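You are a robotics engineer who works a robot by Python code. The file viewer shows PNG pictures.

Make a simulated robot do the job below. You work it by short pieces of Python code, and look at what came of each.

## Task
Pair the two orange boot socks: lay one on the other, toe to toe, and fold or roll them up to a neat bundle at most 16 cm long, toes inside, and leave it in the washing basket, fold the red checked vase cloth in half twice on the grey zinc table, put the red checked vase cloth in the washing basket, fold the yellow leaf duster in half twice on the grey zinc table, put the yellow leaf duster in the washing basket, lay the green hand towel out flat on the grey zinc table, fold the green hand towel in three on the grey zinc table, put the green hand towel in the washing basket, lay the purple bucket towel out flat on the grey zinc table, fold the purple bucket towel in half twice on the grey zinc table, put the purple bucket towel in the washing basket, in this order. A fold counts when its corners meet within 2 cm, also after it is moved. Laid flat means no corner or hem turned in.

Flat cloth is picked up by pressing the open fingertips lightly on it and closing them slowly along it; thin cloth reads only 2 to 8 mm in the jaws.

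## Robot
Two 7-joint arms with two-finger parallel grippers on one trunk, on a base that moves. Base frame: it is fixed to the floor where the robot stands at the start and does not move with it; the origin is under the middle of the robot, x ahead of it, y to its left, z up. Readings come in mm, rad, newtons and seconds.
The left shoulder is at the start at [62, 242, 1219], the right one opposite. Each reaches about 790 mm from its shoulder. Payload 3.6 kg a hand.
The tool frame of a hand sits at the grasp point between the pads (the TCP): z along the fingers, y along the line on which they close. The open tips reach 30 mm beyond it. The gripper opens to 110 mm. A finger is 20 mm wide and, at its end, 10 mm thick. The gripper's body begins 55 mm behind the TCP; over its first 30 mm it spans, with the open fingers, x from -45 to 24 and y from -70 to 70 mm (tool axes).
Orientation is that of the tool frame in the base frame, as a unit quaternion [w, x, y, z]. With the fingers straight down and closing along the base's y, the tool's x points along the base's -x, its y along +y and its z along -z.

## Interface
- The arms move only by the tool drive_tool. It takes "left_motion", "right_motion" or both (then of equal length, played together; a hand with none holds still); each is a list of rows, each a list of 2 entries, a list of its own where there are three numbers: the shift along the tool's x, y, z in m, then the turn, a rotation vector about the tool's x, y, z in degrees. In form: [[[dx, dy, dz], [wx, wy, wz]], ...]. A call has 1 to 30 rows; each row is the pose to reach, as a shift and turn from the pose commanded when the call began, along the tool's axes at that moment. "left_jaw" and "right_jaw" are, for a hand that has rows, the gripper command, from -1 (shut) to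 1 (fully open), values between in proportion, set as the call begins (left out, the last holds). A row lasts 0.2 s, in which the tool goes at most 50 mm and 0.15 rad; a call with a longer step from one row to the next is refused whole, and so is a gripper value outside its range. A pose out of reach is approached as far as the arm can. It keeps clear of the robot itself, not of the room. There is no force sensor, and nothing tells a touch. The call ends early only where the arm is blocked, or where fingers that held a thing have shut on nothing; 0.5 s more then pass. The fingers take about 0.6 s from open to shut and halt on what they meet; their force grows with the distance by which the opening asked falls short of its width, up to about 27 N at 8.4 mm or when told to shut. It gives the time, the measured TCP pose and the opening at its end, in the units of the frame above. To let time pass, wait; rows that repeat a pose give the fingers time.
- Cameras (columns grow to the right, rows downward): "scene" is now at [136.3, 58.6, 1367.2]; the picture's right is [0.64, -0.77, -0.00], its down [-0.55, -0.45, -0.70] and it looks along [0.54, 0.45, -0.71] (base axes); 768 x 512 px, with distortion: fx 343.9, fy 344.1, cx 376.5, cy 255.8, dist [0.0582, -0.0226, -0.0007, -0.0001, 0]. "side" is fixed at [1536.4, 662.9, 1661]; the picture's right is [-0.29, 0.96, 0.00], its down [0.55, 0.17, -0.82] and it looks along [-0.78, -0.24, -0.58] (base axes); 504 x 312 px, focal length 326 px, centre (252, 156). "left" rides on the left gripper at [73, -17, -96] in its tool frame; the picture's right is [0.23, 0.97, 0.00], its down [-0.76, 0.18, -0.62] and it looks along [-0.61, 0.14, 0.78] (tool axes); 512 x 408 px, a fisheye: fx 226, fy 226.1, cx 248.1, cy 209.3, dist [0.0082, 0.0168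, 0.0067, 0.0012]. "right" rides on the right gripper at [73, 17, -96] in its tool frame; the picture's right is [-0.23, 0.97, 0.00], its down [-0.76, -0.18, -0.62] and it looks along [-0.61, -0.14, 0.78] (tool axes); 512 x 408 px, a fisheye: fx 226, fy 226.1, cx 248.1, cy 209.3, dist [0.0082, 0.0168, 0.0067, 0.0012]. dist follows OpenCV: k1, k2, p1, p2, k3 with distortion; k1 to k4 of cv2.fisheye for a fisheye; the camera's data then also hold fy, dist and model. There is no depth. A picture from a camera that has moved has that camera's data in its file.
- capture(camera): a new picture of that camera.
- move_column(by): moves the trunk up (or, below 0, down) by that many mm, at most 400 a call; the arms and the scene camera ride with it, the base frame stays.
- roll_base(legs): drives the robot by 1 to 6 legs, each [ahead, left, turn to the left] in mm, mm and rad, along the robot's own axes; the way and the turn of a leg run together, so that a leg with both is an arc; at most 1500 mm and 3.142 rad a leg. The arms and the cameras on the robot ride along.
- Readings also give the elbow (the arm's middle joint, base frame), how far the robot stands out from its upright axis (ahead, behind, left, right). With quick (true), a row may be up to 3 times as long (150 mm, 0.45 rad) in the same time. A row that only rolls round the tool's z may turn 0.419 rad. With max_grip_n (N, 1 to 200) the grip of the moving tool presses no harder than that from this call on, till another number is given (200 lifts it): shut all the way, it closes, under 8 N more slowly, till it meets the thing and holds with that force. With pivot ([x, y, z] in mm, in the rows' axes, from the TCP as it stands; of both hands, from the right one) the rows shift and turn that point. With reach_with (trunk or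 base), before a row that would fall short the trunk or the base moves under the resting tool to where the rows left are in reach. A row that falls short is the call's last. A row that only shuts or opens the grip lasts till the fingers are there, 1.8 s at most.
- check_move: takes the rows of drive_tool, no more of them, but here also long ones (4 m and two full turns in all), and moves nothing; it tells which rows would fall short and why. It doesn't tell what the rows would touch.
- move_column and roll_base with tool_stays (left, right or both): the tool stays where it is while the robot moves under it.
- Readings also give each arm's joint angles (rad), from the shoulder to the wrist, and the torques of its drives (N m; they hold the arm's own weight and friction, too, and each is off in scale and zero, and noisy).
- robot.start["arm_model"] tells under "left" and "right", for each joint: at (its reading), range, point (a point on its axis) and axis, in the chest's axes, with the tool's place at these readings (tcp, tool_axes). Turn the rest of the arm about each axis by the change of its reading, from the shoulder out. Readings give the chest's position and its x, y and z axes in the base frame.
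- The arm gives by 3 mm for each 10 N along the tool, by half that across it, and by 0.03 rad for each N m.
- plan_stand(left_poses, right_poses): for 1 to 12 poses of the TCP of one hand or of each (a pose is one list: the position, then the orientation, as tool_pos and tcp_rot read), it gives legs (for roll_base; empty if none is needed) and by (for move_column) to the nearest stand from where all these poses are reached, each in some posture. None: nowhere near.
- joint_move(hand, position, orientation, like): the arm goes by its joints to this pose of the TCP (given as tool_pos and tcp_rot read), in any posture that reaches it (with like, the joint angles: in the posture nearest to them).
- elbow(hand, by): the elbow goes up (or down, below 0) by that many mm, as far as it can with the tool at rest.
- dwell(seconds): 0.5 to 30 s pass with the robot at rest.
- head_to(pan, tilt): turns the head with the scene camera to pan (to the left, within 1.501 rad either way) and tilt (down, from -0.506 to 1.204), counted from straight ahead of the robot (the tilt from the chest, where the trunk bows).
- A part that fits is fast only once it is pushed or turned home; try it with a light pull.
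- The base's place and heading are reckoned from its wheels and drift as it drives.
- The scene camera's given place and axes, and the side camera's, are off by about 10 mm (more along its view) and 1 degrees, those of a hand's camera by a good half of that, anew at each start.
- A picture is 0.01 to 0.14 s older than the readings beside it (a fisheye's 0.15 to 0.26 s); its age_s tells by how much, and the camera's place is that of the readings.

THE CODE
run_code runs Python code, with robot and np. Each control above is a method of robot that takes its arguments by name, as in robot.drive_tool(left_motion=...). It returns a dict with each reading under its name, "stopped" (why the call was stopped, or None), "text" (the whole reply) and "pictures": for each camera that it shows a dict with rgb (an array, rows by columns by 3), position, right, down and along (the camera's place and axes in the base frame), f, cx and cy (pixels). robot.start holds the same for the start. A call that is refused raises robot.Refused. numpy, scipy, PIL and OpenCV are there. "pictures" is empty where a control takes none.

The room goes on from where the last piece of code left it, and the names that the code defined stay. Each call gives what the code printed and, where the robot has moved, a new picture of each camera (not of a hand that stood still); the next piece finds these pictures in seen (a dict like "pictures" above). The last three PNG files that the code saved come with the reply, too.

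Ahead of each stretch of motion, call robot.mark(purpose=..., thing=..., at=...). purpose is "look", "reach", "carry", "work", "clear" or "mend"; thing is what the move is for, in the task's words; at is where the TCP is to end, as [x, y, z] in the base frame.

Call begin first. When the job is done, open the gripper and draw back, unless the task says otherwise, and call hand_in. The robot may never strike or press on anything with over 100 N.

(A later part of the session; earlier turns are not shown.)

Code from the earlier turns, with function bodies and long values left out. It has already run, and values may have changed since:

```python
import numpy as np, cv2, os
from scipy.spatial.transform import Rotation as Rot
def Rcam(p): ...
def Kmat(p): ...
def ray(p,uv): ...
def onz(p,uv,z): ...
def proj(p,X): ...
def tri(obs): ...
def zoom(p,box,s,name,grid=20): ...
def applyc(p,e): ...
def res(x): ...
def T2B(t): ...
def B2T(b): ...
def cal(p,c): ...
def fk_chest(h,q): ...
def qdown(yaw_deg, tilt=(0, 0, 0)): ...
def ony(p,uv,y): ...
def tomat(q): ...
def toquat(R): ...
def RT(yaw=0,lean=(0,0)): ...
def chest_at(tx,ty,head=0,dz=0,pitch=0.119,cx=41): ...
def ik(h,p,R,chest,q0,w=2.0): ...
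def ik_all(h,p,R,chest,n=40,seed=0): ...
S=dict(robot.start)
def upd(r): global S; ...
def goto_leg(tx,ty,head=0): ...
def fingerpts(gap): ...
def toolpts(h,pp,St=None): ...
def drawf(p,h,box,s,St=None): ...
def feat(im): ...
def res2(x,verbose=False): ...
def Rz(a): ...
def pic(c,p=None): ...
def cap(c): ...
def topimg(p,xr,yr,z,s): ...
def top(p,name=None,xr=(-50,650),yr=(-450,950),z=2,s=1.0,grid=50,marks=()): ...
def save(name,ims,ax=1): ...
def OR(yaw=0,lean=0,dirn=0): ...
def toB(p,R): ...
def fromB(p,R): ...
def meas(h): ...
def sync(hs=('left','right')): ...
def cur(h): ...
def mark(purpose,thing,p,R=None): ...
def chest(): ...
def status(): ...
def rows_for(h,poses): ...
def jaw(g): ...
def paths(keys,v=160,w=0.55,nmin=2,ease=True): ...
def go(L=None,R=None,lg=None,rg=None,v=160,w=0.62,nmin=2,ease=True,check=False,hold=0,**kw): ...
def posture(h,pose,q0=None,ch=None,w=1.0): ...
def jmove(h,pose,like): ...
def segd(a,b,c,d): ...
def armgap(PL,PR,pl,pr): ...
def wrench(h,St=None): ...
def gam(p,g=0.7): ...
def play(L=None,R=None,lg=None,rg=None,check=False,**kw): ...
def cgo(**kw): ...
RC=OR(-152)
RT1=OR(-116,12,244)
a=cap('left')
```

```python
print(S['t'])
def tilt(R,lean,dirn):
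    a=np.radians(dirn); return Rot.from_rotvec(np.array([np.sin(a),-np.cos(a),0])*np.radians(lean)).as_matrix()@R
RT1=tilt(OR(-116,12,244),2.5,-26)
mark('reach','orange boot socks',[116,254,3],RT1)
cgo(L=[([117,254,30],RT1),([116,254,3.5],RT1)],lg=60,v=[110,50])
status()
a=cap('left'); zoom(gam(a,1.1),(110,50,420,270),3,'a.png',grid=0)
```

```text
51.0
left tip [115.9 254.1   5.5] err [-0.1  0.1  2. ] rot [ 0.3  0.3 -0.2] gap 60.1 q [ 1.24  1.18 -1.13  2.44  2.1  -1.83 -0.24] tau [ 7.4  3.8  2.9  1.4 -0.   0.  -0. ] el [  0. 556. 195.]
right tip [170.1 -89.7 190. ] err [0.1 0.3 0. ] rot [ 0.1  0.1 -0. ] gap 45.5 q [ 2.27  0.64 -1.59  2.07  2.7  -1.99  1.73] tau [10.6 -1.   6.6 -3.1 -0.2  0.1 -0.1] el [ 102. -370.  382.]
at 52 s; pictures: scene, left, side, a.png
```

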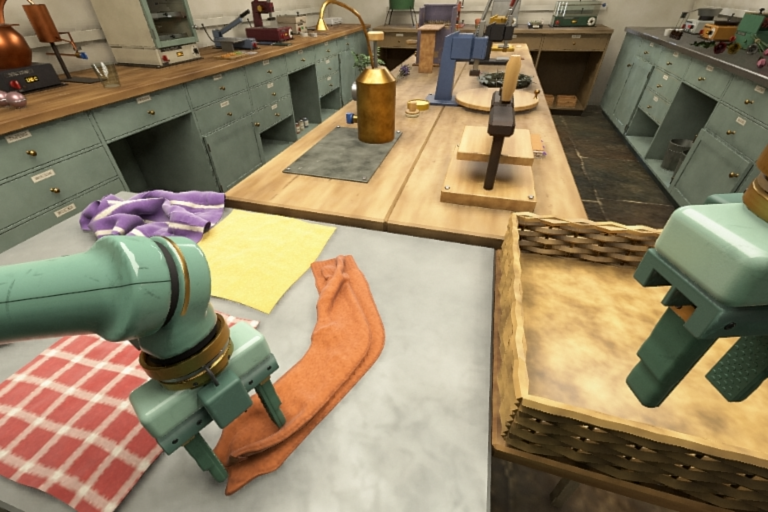

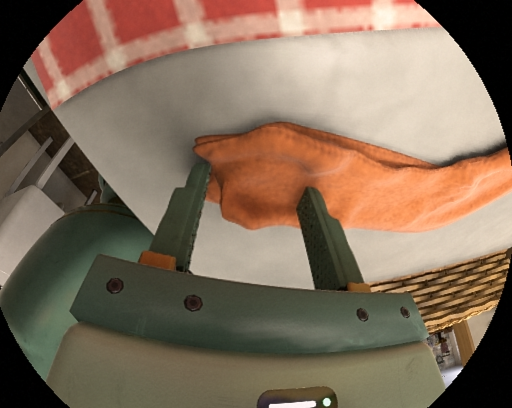

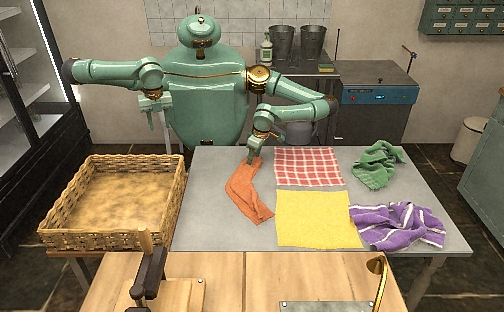

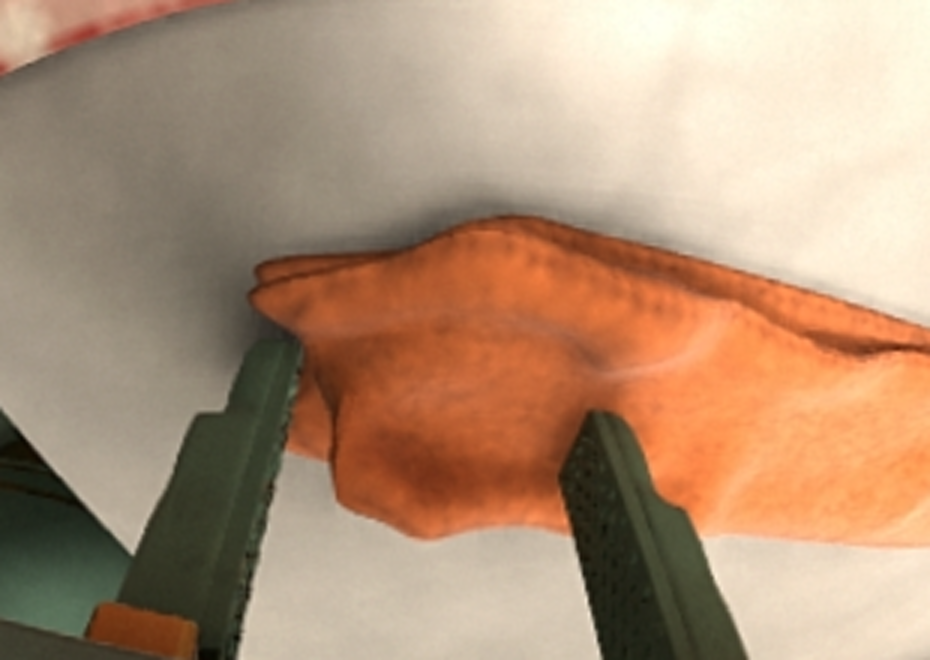

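```python
play(L=[cur('left')]*4,lg=0)
print(S['left_finger_gap'])
mark('work','orange boot socks',[335,255,25],OR(-62,25,208))
cgo(L=[([124,250,35],RT1),([160,238,72],tilt(OR(-110,8,244),4,160))],v=[80,120])
status()
a=cap('left'); zoom(gam(a,1.1),(110,50,420,270),3,'a.png',grid=0)
save('c.png',[top(gam(cap(c),1.2),xr=(20,500),yr=(100,350),s=2,z=8) for c in('scene','left','side')])
```

```text
6.2
left tip [160.3 238.4  72.1] err [0.3 0.4 0.1] rot [ 0.1 -0.1 -0.1] gap 6.0 q [ 1.61  0.97 -1.25  2.22  2.48 -2.12  0.09] tau [9.8 0.8 4.2 0.4 0.  0.2 0. ] el [ 69. 519. 232.]
right tip [170.2 -89.5 189.8] err [ 0.2  0.5 -0.2] rot [ 0.1  0.1 -0. ] gap 45.5 q [ 2.27  0.64 -1.59  2.06  2.7  -1.99  1.73] tau [10.9 -0.8  6.3 -3.1 -0.2  0.  -0. ] el [ 102. -370.  382.]
at 57 s; pictures: scene, left, side, a.png, c.png
```

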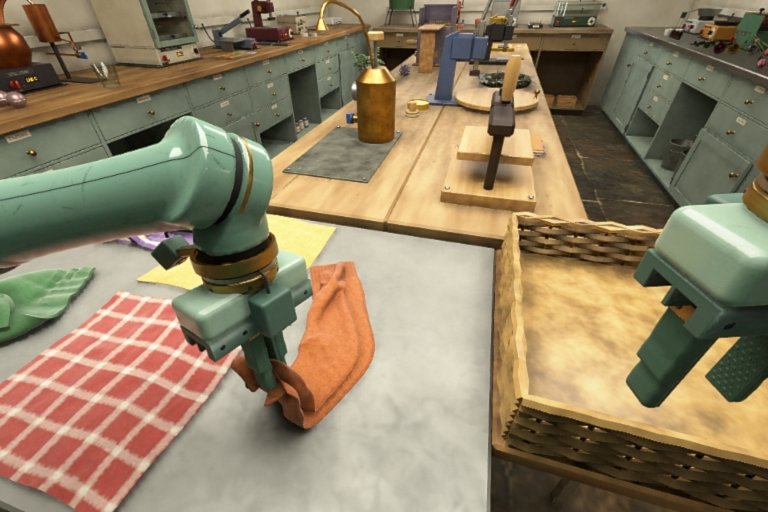

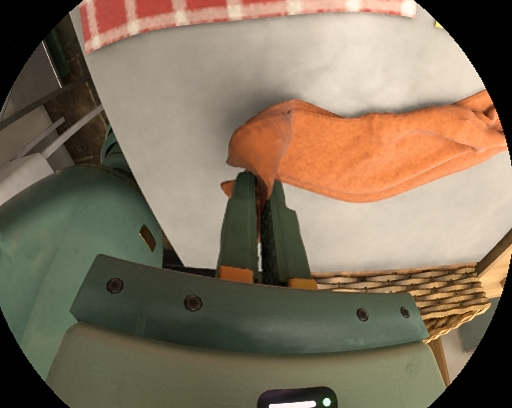

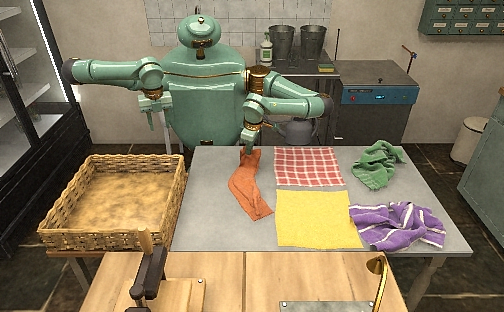

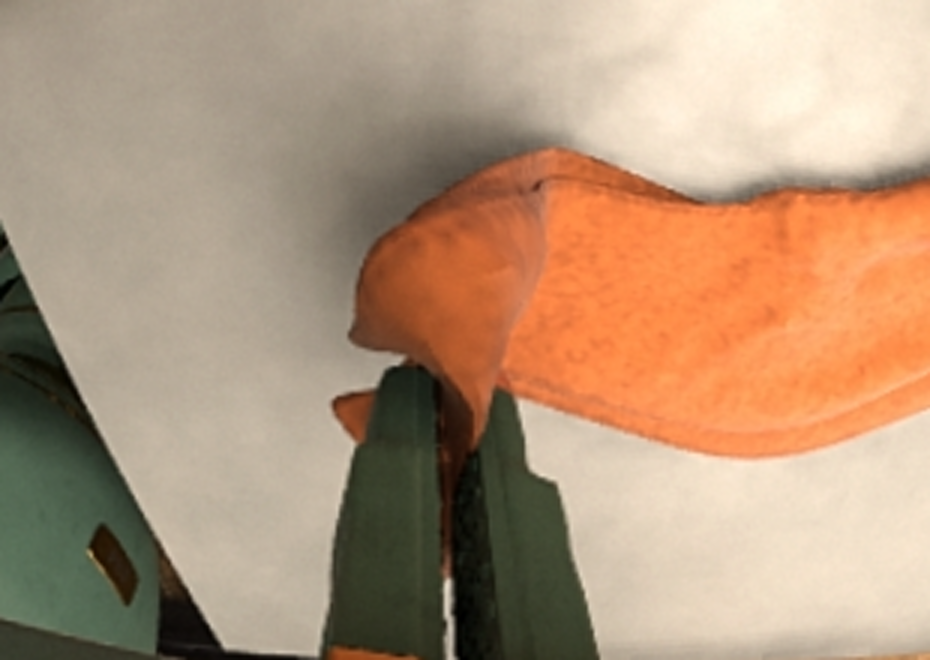

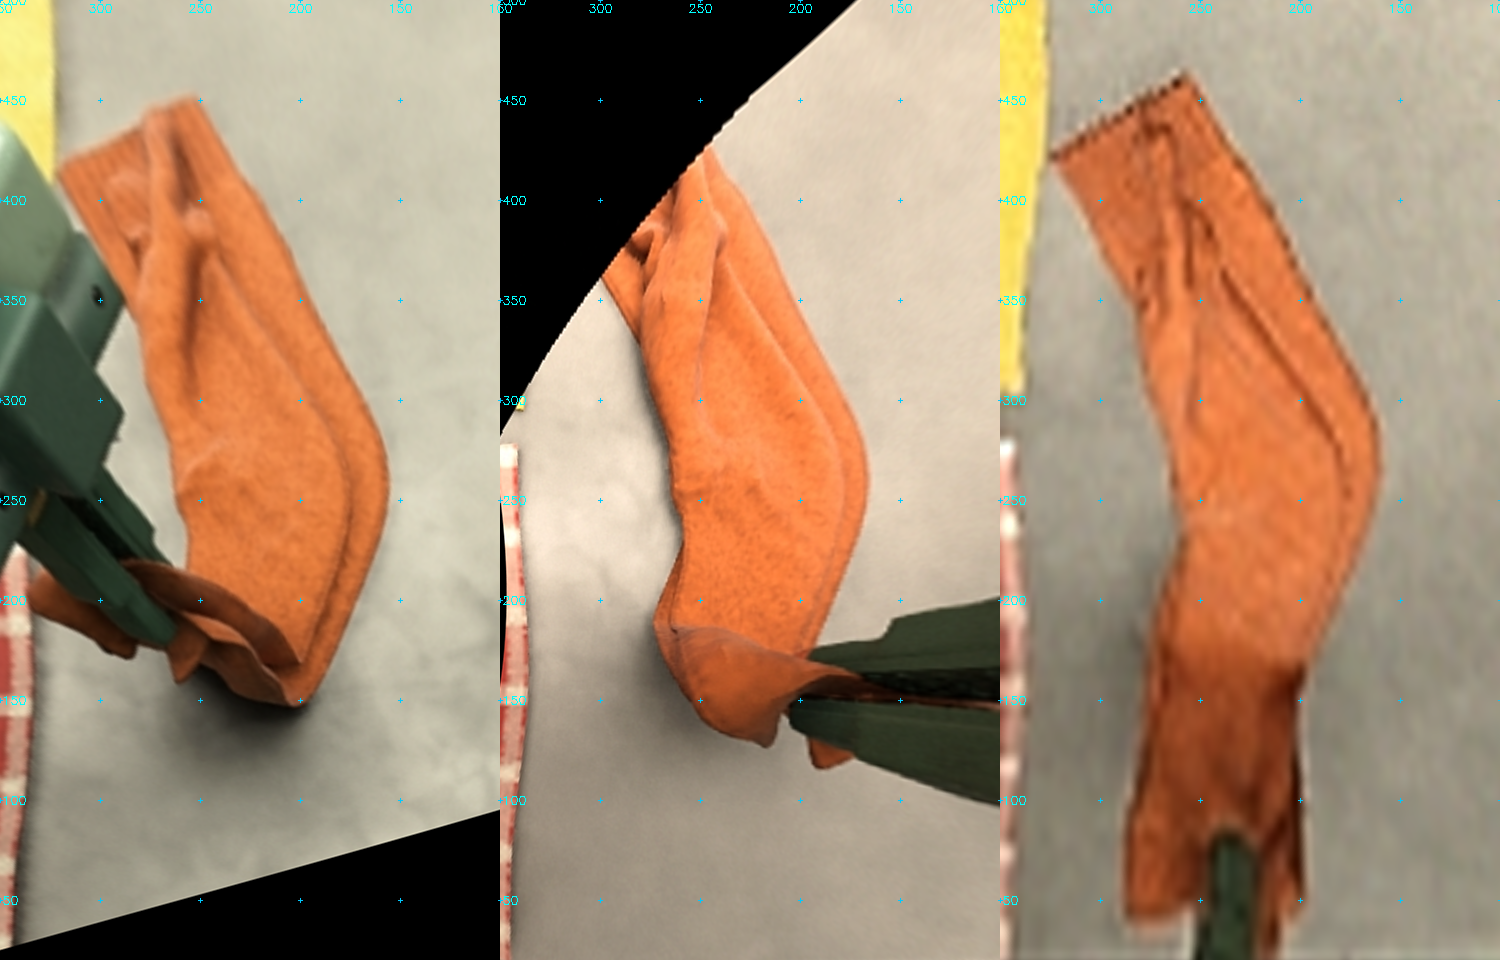

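```python
RE=OR(-66,24,204)
cgo(L=[([225,222,108],OR(-95,8,190)),([292,232,84],OR(-76,17,200)),([342,250,30],RE)],v=[130,130,100])
status()
a=cap('left'); zoom(gam(a,1.1),(90,30,440,270),3,'a.png',grid=0)
save('c.png',[top(gam(cap(c),1.2),xr=(150,500),yr=(100,350),s=2,z=12) for c in('scene','left','side')])
```

```text
left tip [342.5 249.7  30.4] err [ 0.5 -0.3  0.4] rot [-0. -0.  0.] gap 6.0 q [ 1.71  0.5  -1.5   1.    2.66 -2.27  0.22] tau [16.1  0.8  3.6  1.7  0.2  0.1  0.2] el [158. 402. 237.]
right tip [170.4 -89.8 189.7] err [ 0.4  0.2 -0.3] rot [ 0.1  0.1 -0. ] gap 45.5 q [ 2.27  0.64 -1.59  2.06  2.7  -1.99  1.73] tau [11.  -1.   6.6 -3.1 -0.2  0.  -0. ] el [ 102. -370.  382.]
at 61 s; pictures: scene, left, side, a.png, c.png
```

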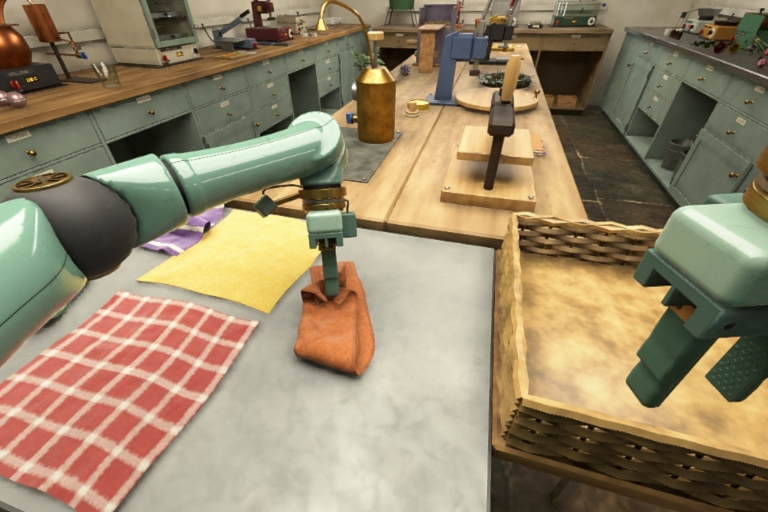

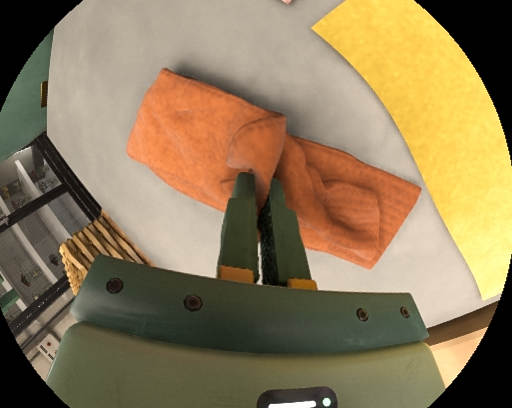

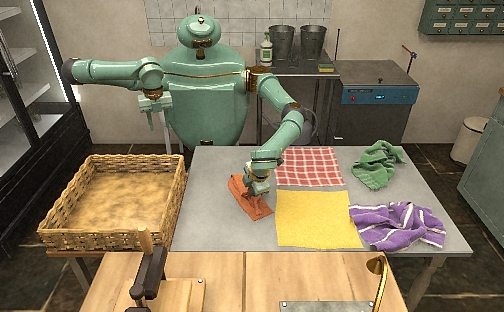

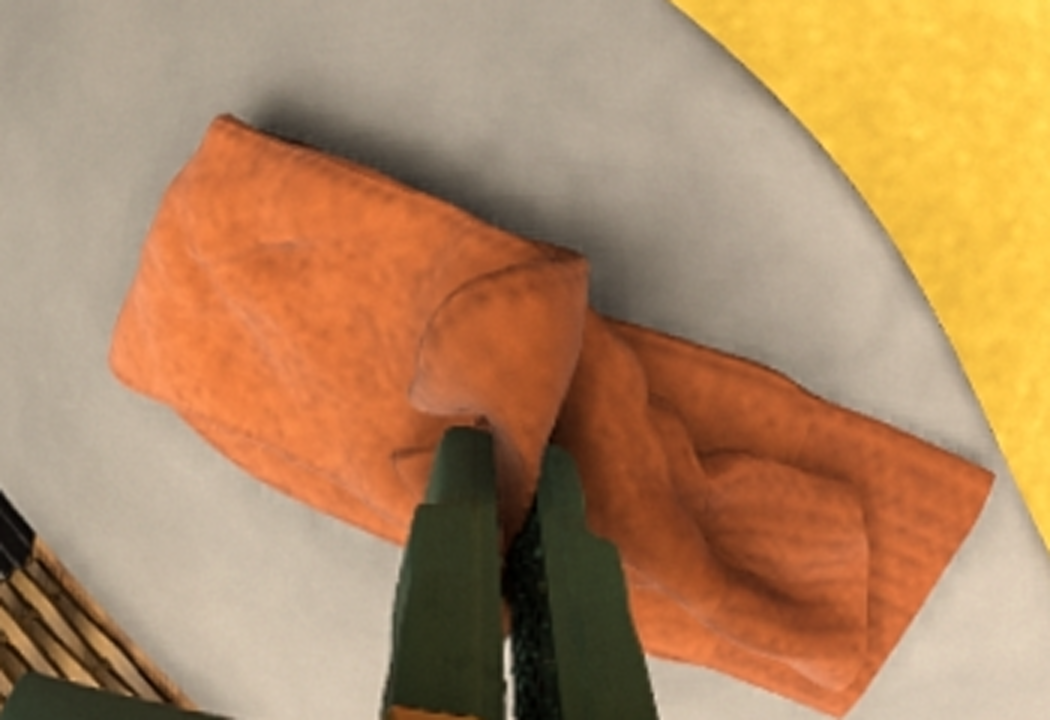

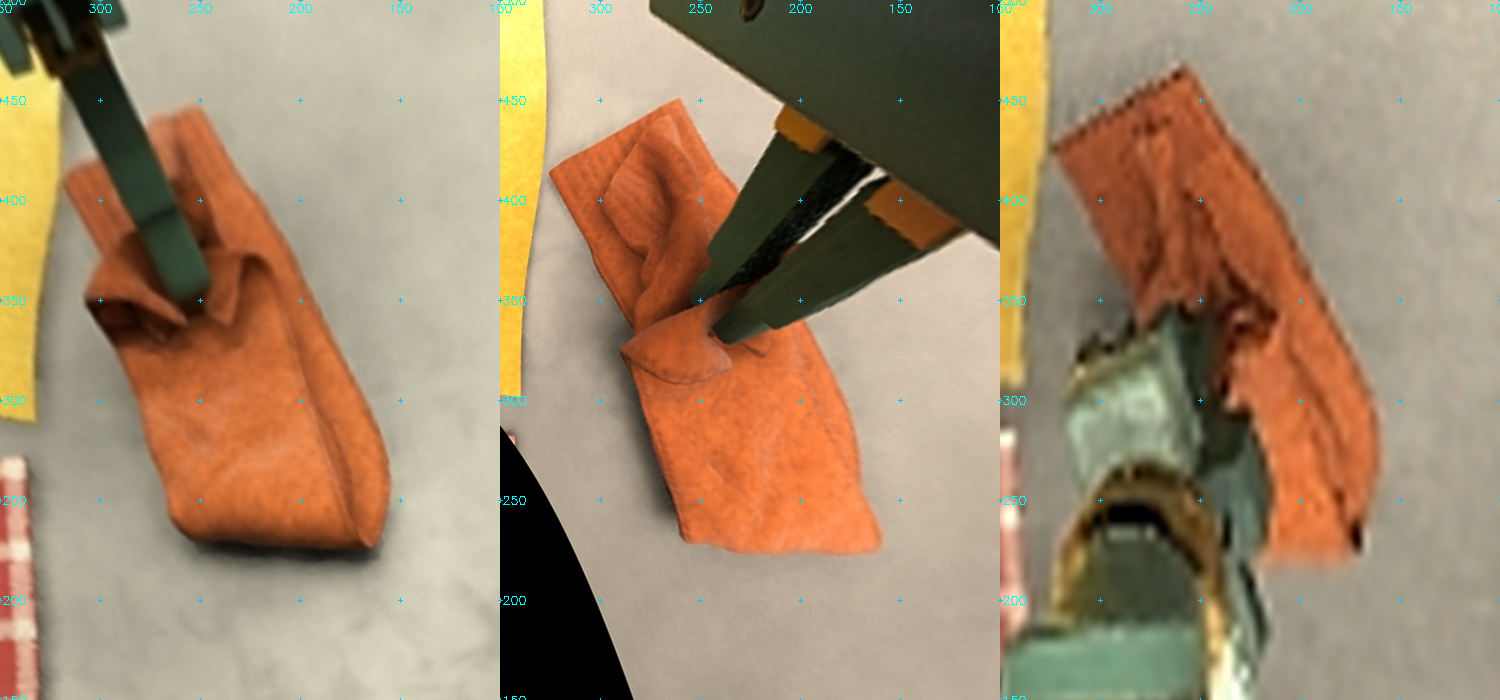

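```python
cgo(L=[([360,256,22],RE)],v=70)
RG=OR(-80)
mark('reach','orange boot socks',[255,218,6],RG)
play(L=[cur('left')],lg=22)
cgo(L=[([378,263,62],RE),([330,250,95],OR(-72,10,204)),([258,225,80],RG)],v=[100,160,160])
status()
a=cap('left'); zoom(gam(a,1.1),(90,30,440,270),3,'a.png',grid=0)
save('c.png',[top(gam(cap(c),1.2),xr=(150,500),yr=(100,350),s=2,z=12) for c in('scene','left','side')])
```

```text
left tip [258.4 225.3  81. ] err [0.4 0.3 1. ] rot [-0.1 -0.1 -0.1] gap 21.8 q [ 1.78  0.77 -1.42  1.91  2.34 -2.11  0.48] tau [12.8  0.2  4.5  0.6 -0.1  0.   0. ] el [115. 474. 261.]
right tip [170.2 -89.5 189.8] err [ 0.2  0.5 -0.2] rot [ 0.1  0.1 -0. ] gap 45.5 q [ 2.27  0.64 -1.59  2.07  2.7  -1.99  1.73] tau [11.5 -1.6  6.6 -2.9 -0.2  0.   0. ] el [ 102. -370.  382.]
at 65 s; pictures: scene, left, side, a.png, c.png
```

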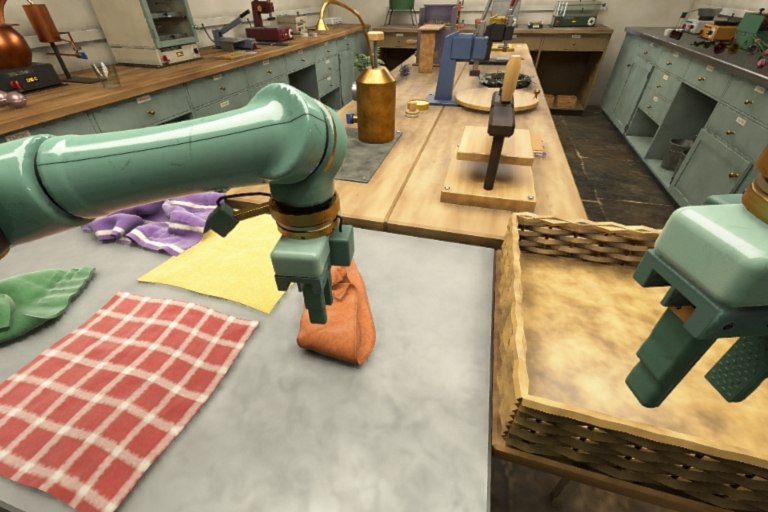

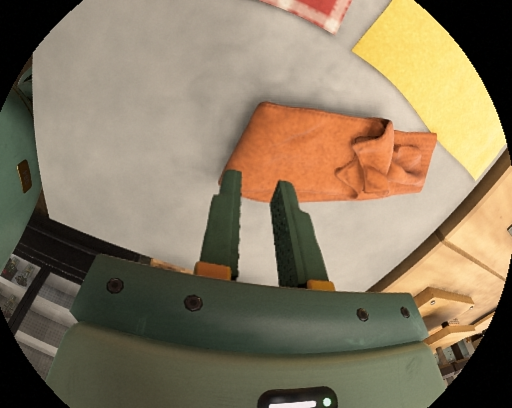

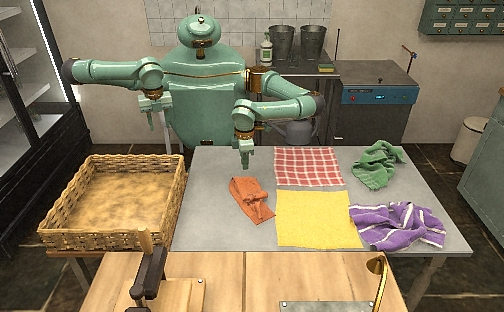

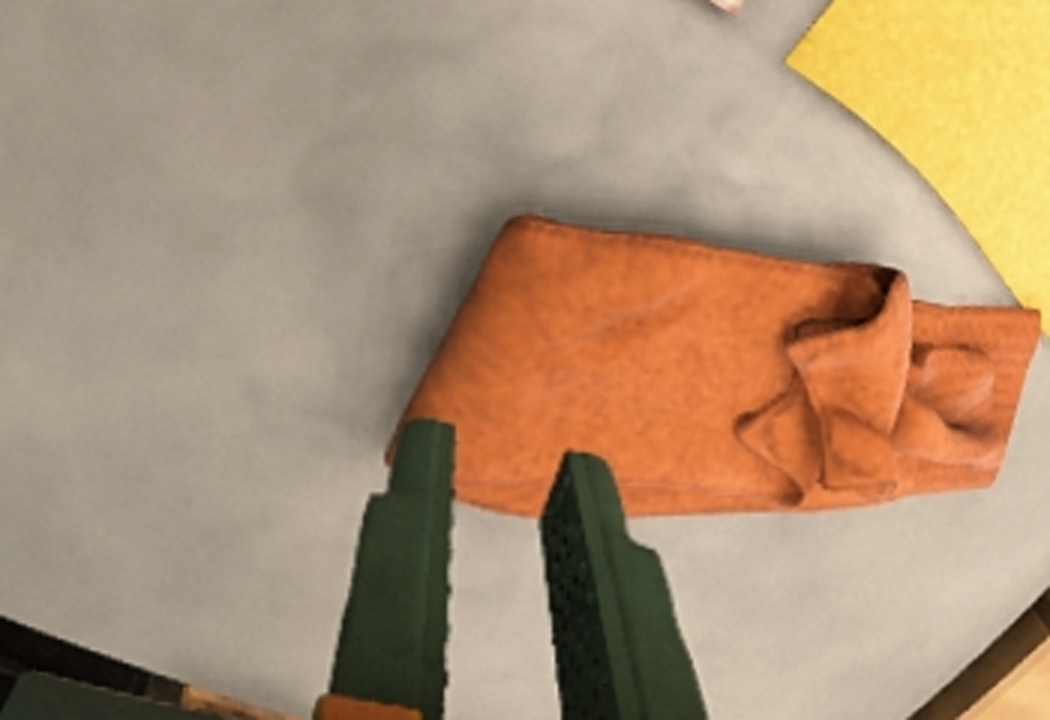

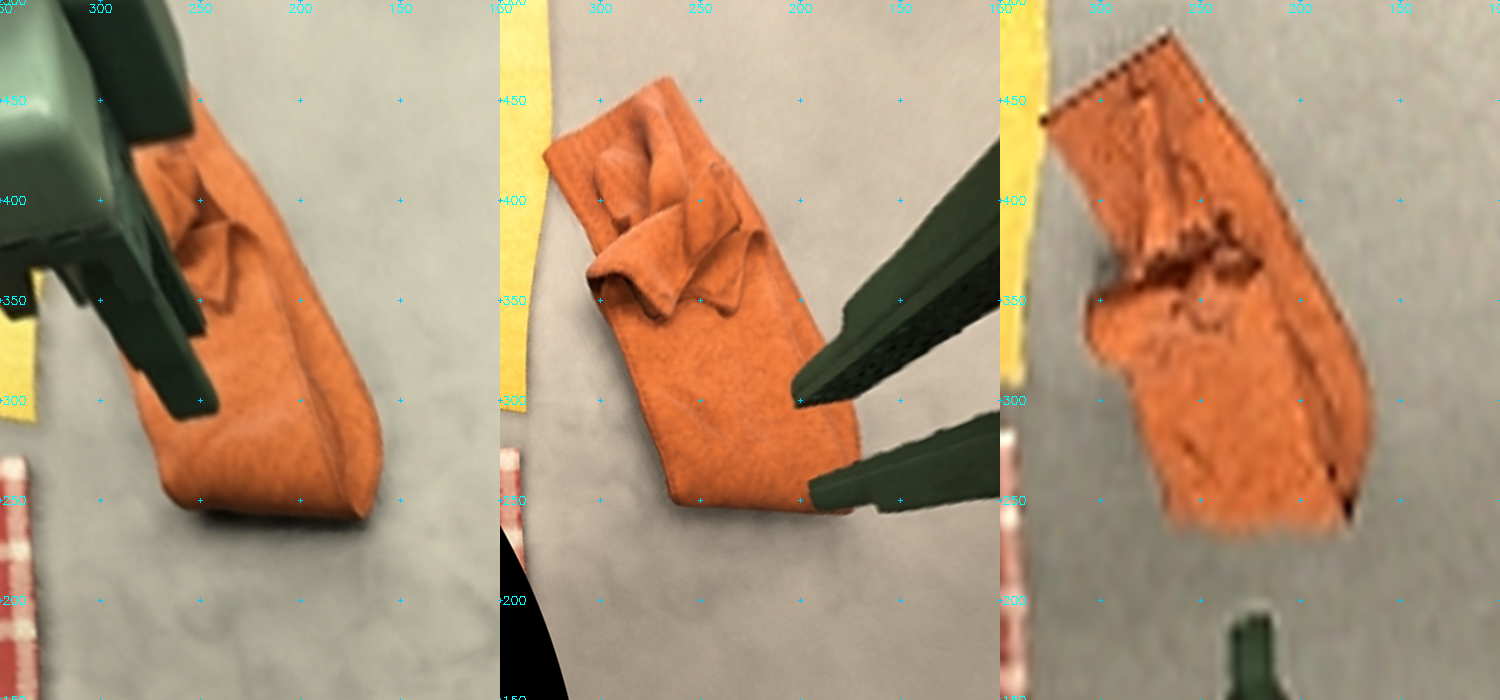

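```python
RG=OR(-84,8,6)
cgo(L=[([258,219,34],RG),([257,218,5.5],RG)],lg=42,v=[100,50])
status()
a=cap('left'); zoom(gam(a,1.1),(110,50,420,270),3,'a.png',grid=0)
```

```text
left tip [257.2 217.6   6.8] err [ 0.2 -0.4  1.3] rot [-0. -0.  0.] gap 42.1 q [ 1.56  0.78 -1.41  2.04  1.94 -1.97  0.42] tau [10.9  1.2  3.9  2.2  0.   0.2  0.1] el [107. 477. 209.]
right tip [170.2 -89.6 189.8] err [ 0.2  0.4 -0.2] rot [ 0.1  0.1 -0. ] gap 45.5 q [ 2.27  0.64 -1.59  2.07  2.7  -1.99  1.73] tau [11.  -1.   6.5 -3.1 -0.2  0.1 -0. ] el [ 102. -370.  382.]
at 67 s; pictures: scene, left, side, a.png
```

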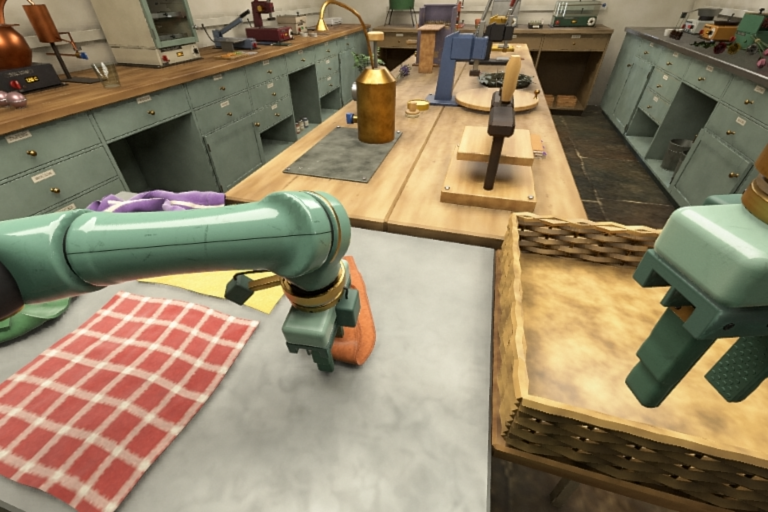

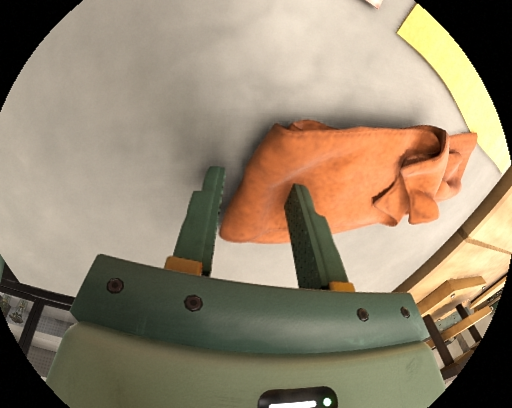

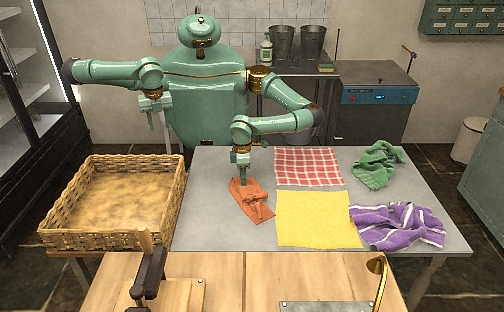

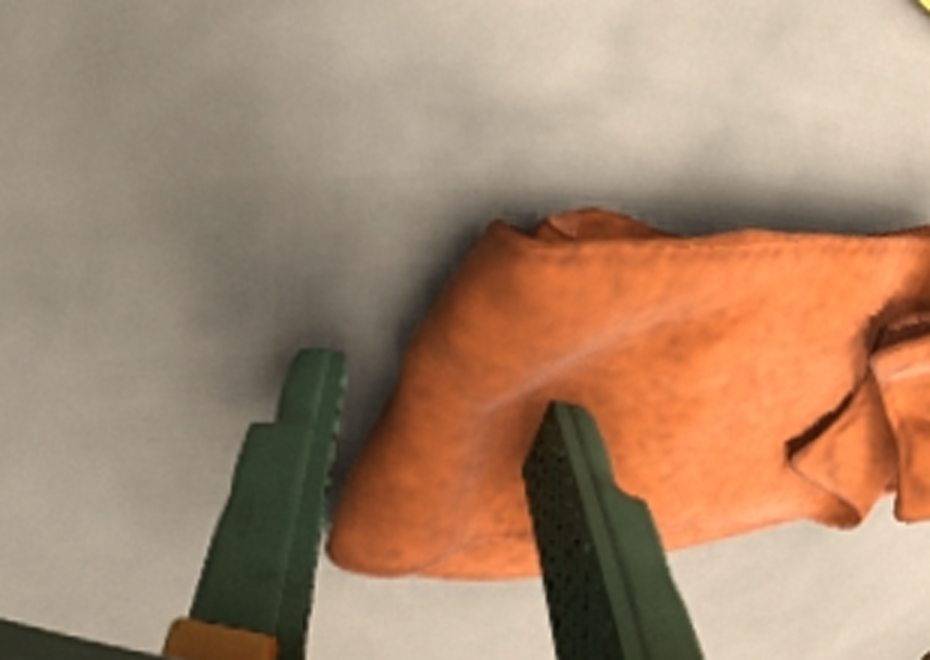

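```python
play(L=[cur('left')]*3,lg=0)
print(S['left_finger_gap'])
assert S['left_finger_gap']>3
RE=OR(-70,12,205)
mark('work','orange boot socks',[400,275,42],RE)
cgo(L=[([262,219,40],RG),([312,238,88],OR(-78,0,0)),([372,262,68],RE)],v=[80,110,100])
status()
a=cap('left'); zoom(gam(a,1.1),(90,30,440,270),3,'a.png',grid=0)
save('c.png',[top(gam(cap(c),1.2),xr=(200,500),yr=(150,400),s=2,z=5) for c in('scene','left','side')])
```

```text
6.2
left tip [372.  262.   68.3] err [ 0.  -0.   0.3] rot [-0.3 -0.1 -0. ] gap 6.0 q [ 1.75  0.53 -1.41  1.09  2.47 -2.25  0.18] tau [15.9  0.5  4.3  1.5  0.1  0.2  0. ] el [154. 410. 254.]
right tip [170.4 -89.4 189.8] err [ 0.4  0.6 -0.2] rot [ 0.1  0.1 -0. ] gap 45.5 q [ 2.27  0.64 -1.59  2.07  2.7  -1.99  1.73] tau [10.8 -0.8  6.6 -3.2 -0.2  0.1 -0.1] el [ 102. -370.  382.]
at 75 s; pictures: scene, left, side, a.png, c.png
```

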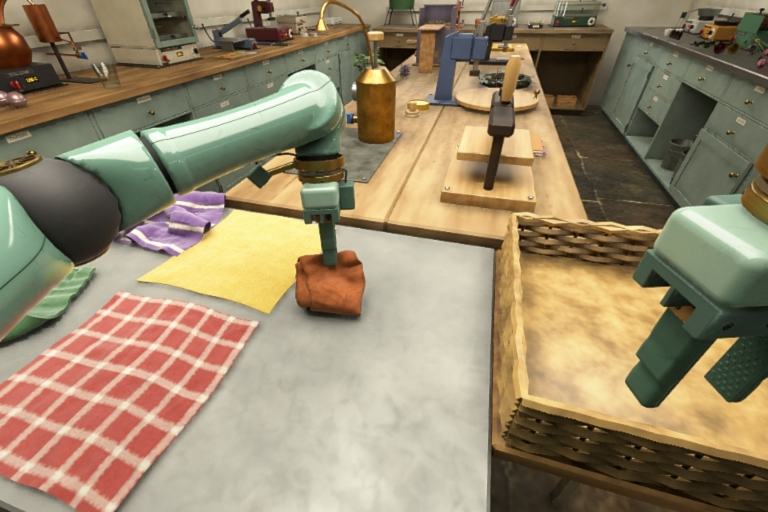

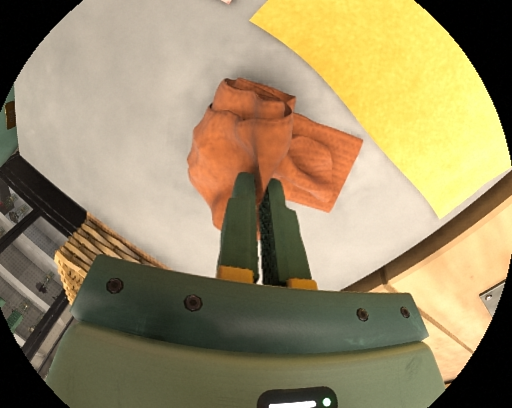

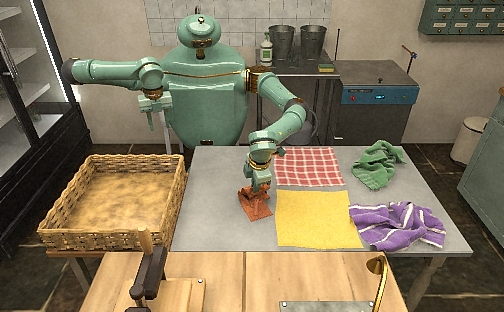

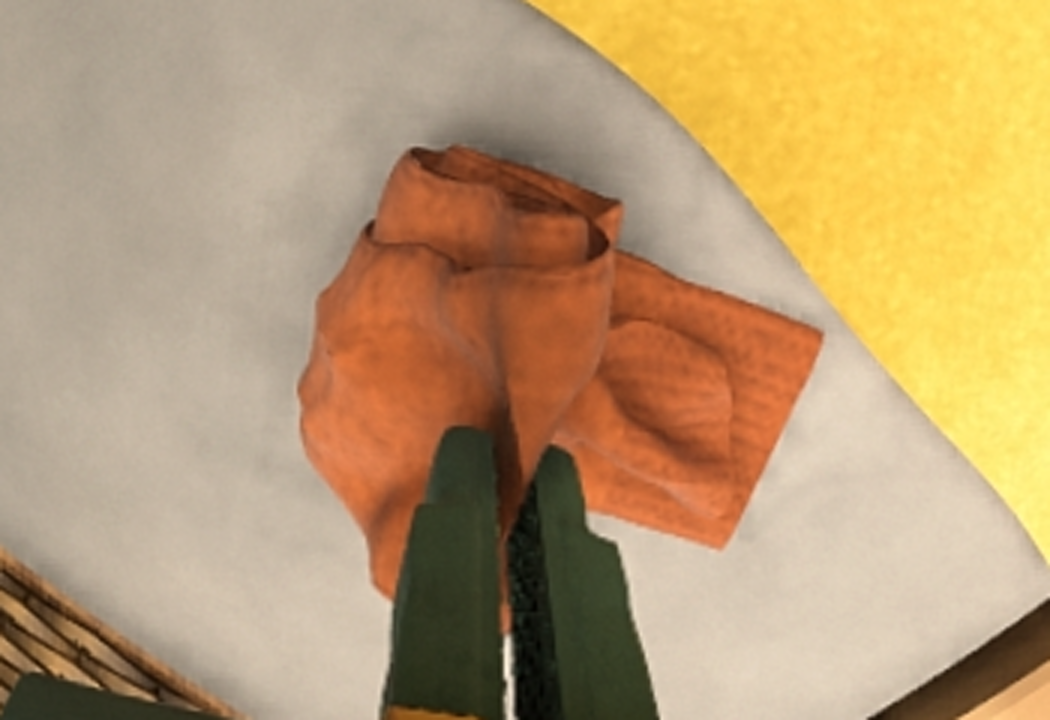

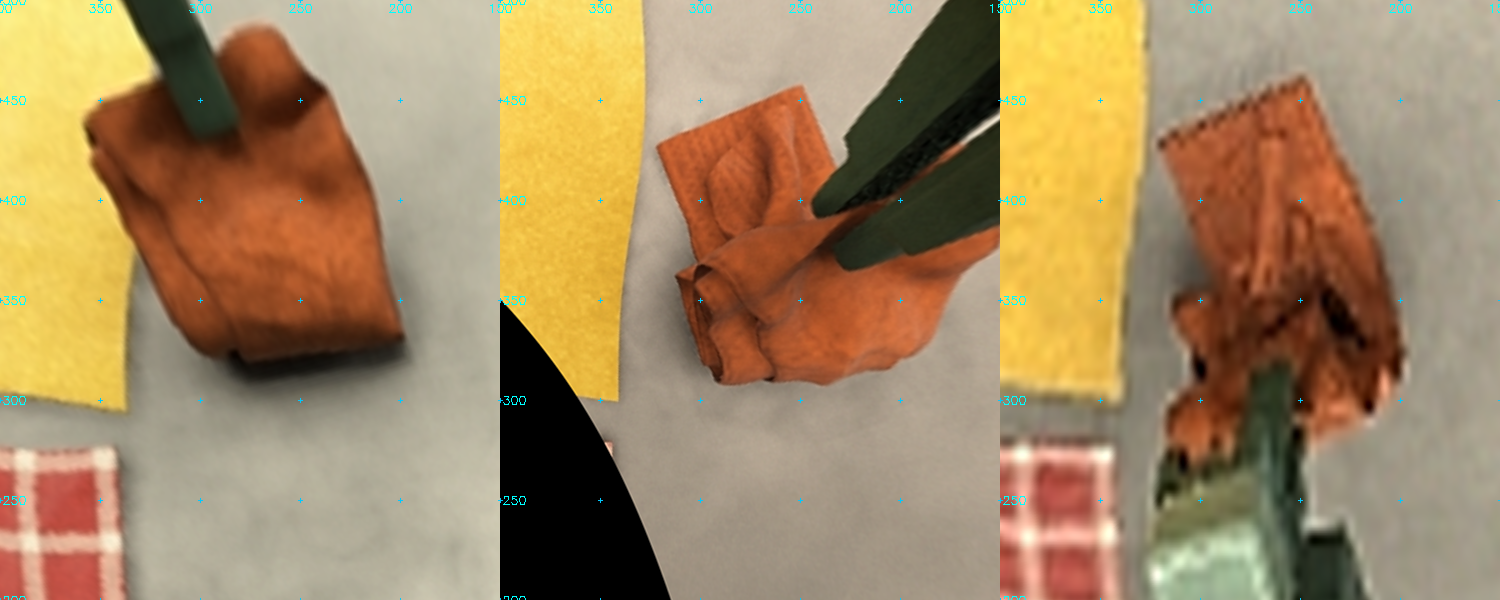

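```python
RE=OR(-69,8,205)
cgo(L=[([398,270,48],RE),([414,274,30],RE)],v=70)
play(L=[cur('left')],lg=24)
RP=OR(-70)
mark('reach','orange boot socks',[390,265,6],RP)
cgo(L=[([422,277,52],OR(-69,4,205)),([400,268,95],RP)],v=[70,130])
status()
a=cap('left'); zoom(gam(a,1.1),(90,30,440,270),3,'a.png',grid=0)
save('c.png',[top(gam(cap(c),1.2),xr=(250,500),yr=(150,400),s=2,z=15) for c in('scene','left','side')])
```

```text
left tip [399.6 268.1  95. ] err [-0.4  0.1  0. ] rot [-0.1 -0.1 -0.1] gap 24.2 q [ 1.79  0.54 -1.38  1.17  2.26 -2.18  0.18] tau [16.3  0.1  3.6  1.1  0.  -0.  -0. ] el [153. 412. 266.]
right tip [170.3 -89.8 189.6] err [ 0.3  0.2 -0.4] rot [-0.   0.2 -0. ] gap 45.5 q [ 2.27  0.64 -1.59  2.07  2.7  -1.99  1.73] tau [11.4 -1.2  6.2 -2.8 -0.2  0.  -0. ] el [ 102. -370.  382.]
at 81 s; pictures: scene, left, side, a.png, c.png
```

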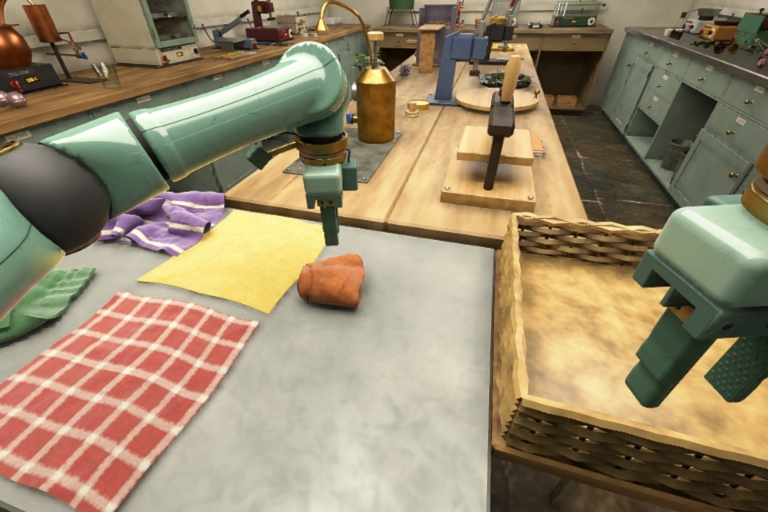

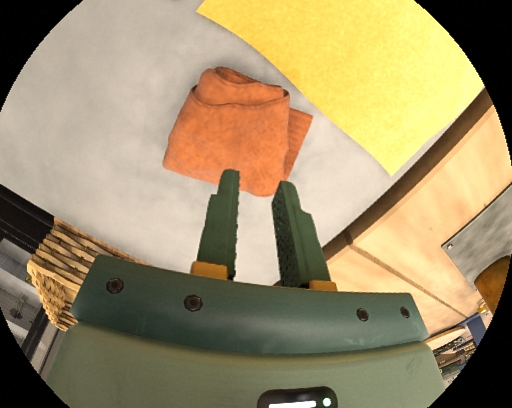

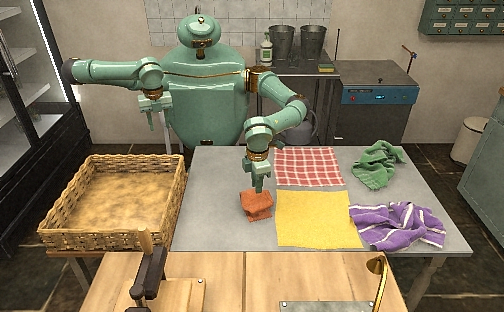

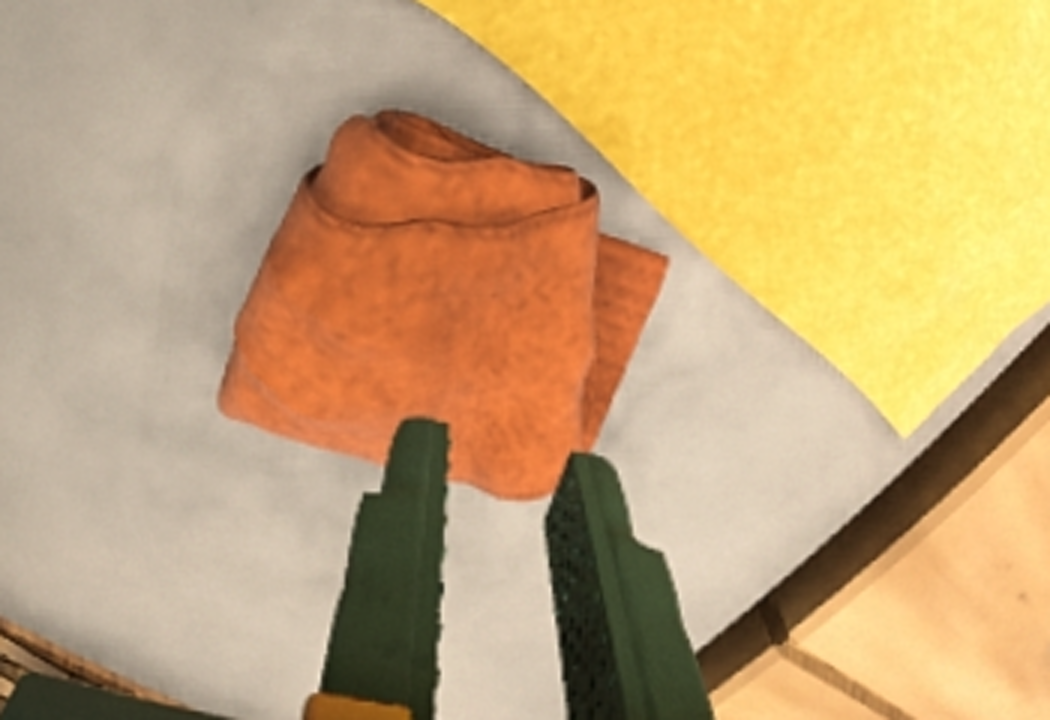

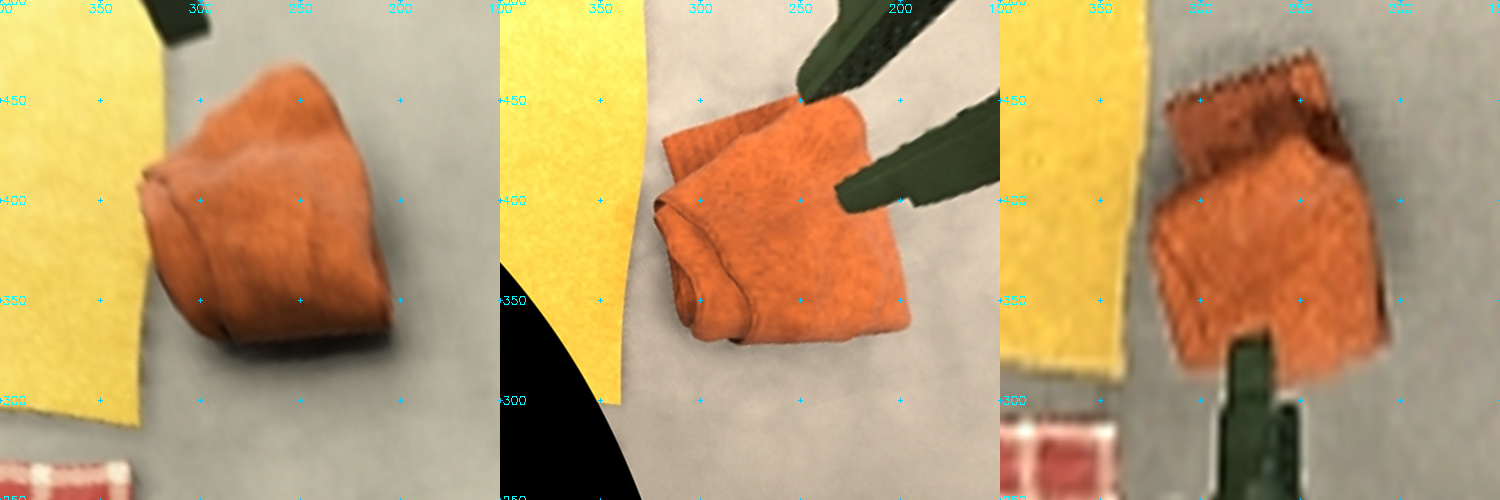

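```python
for pose in [([330,-92,105],OR(-88)),([250,-92,22],OR(-88,8,0)),([330,-92,105],OR(-88,12,-30))]:
    q,e,P=posture('left',(np.array(pose[0],float),pose[1]),q0=S['left_joint angles']); print(q.round(2),round(e,1),P[[3,5]].round(0).tolist())
RG=OR(-86,9,4)
RPK=OR(30)
mark('reach','orange boot socks',[355,256,7],RG)
cgo(L=[([362,258,70],RG),([355,256,40],RG),([354,256,7],RG)],R=[([165,-130,185],OR(23)),([160,-165,180],OR(26)),([155,-200,175],RPK)],lg=62,v=[130,100,60])
status()
a=cap('left'); zoom(gam(a,1.1),(110,50,420,270),3,'a.png',grid=0)
```

```text
[ 1.92 -0.4  -1.56  0.55  2.35 -2.03  0.11] 1.1 [[142.0, 128.0, 297.0], [329.0, -91.0, 325.0]]
[ 1.69 -0.18 -1.52  1.32  1.96 -1.95  0.6 ] 0.0 [[170.0, 193.0, 232.0], [219.0, -92.0, 240.0]]
[ 1.82 -0.19 -1.4   1.04  2.   -1.91  0.31] 0.0 [[170.0, 190.0, 275.0], [290.0, -69.0, 320.0]]
left tip [354.2 255.6  11.6] err [ 0.2 -0.4  4.6] rot [ 0.2 -0.5 -0.1] gap 62.1 q [ 1.54  0.72 -1.31  1.65  1.88 -1.93  0.02] tau [9.4 2.1 2.6 1.3 0.1 0.1 0. ] el [118. 460. 204.]
right tip [ 154.2 -200.4  175. ] err [-0.8 -0.4  0. ] rot [0.1 0.2 0.2] gap 45.5 q [ 2.21  1.02 -1.55  2.22  2.74 -2.15  1.45] tau [ 9.7 -3.3  6.  -2.6 -0.1 -0.   0. ] el [  35. -457.  337.]
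at 84 s; pictures: scene, right, left, side, a.png
```

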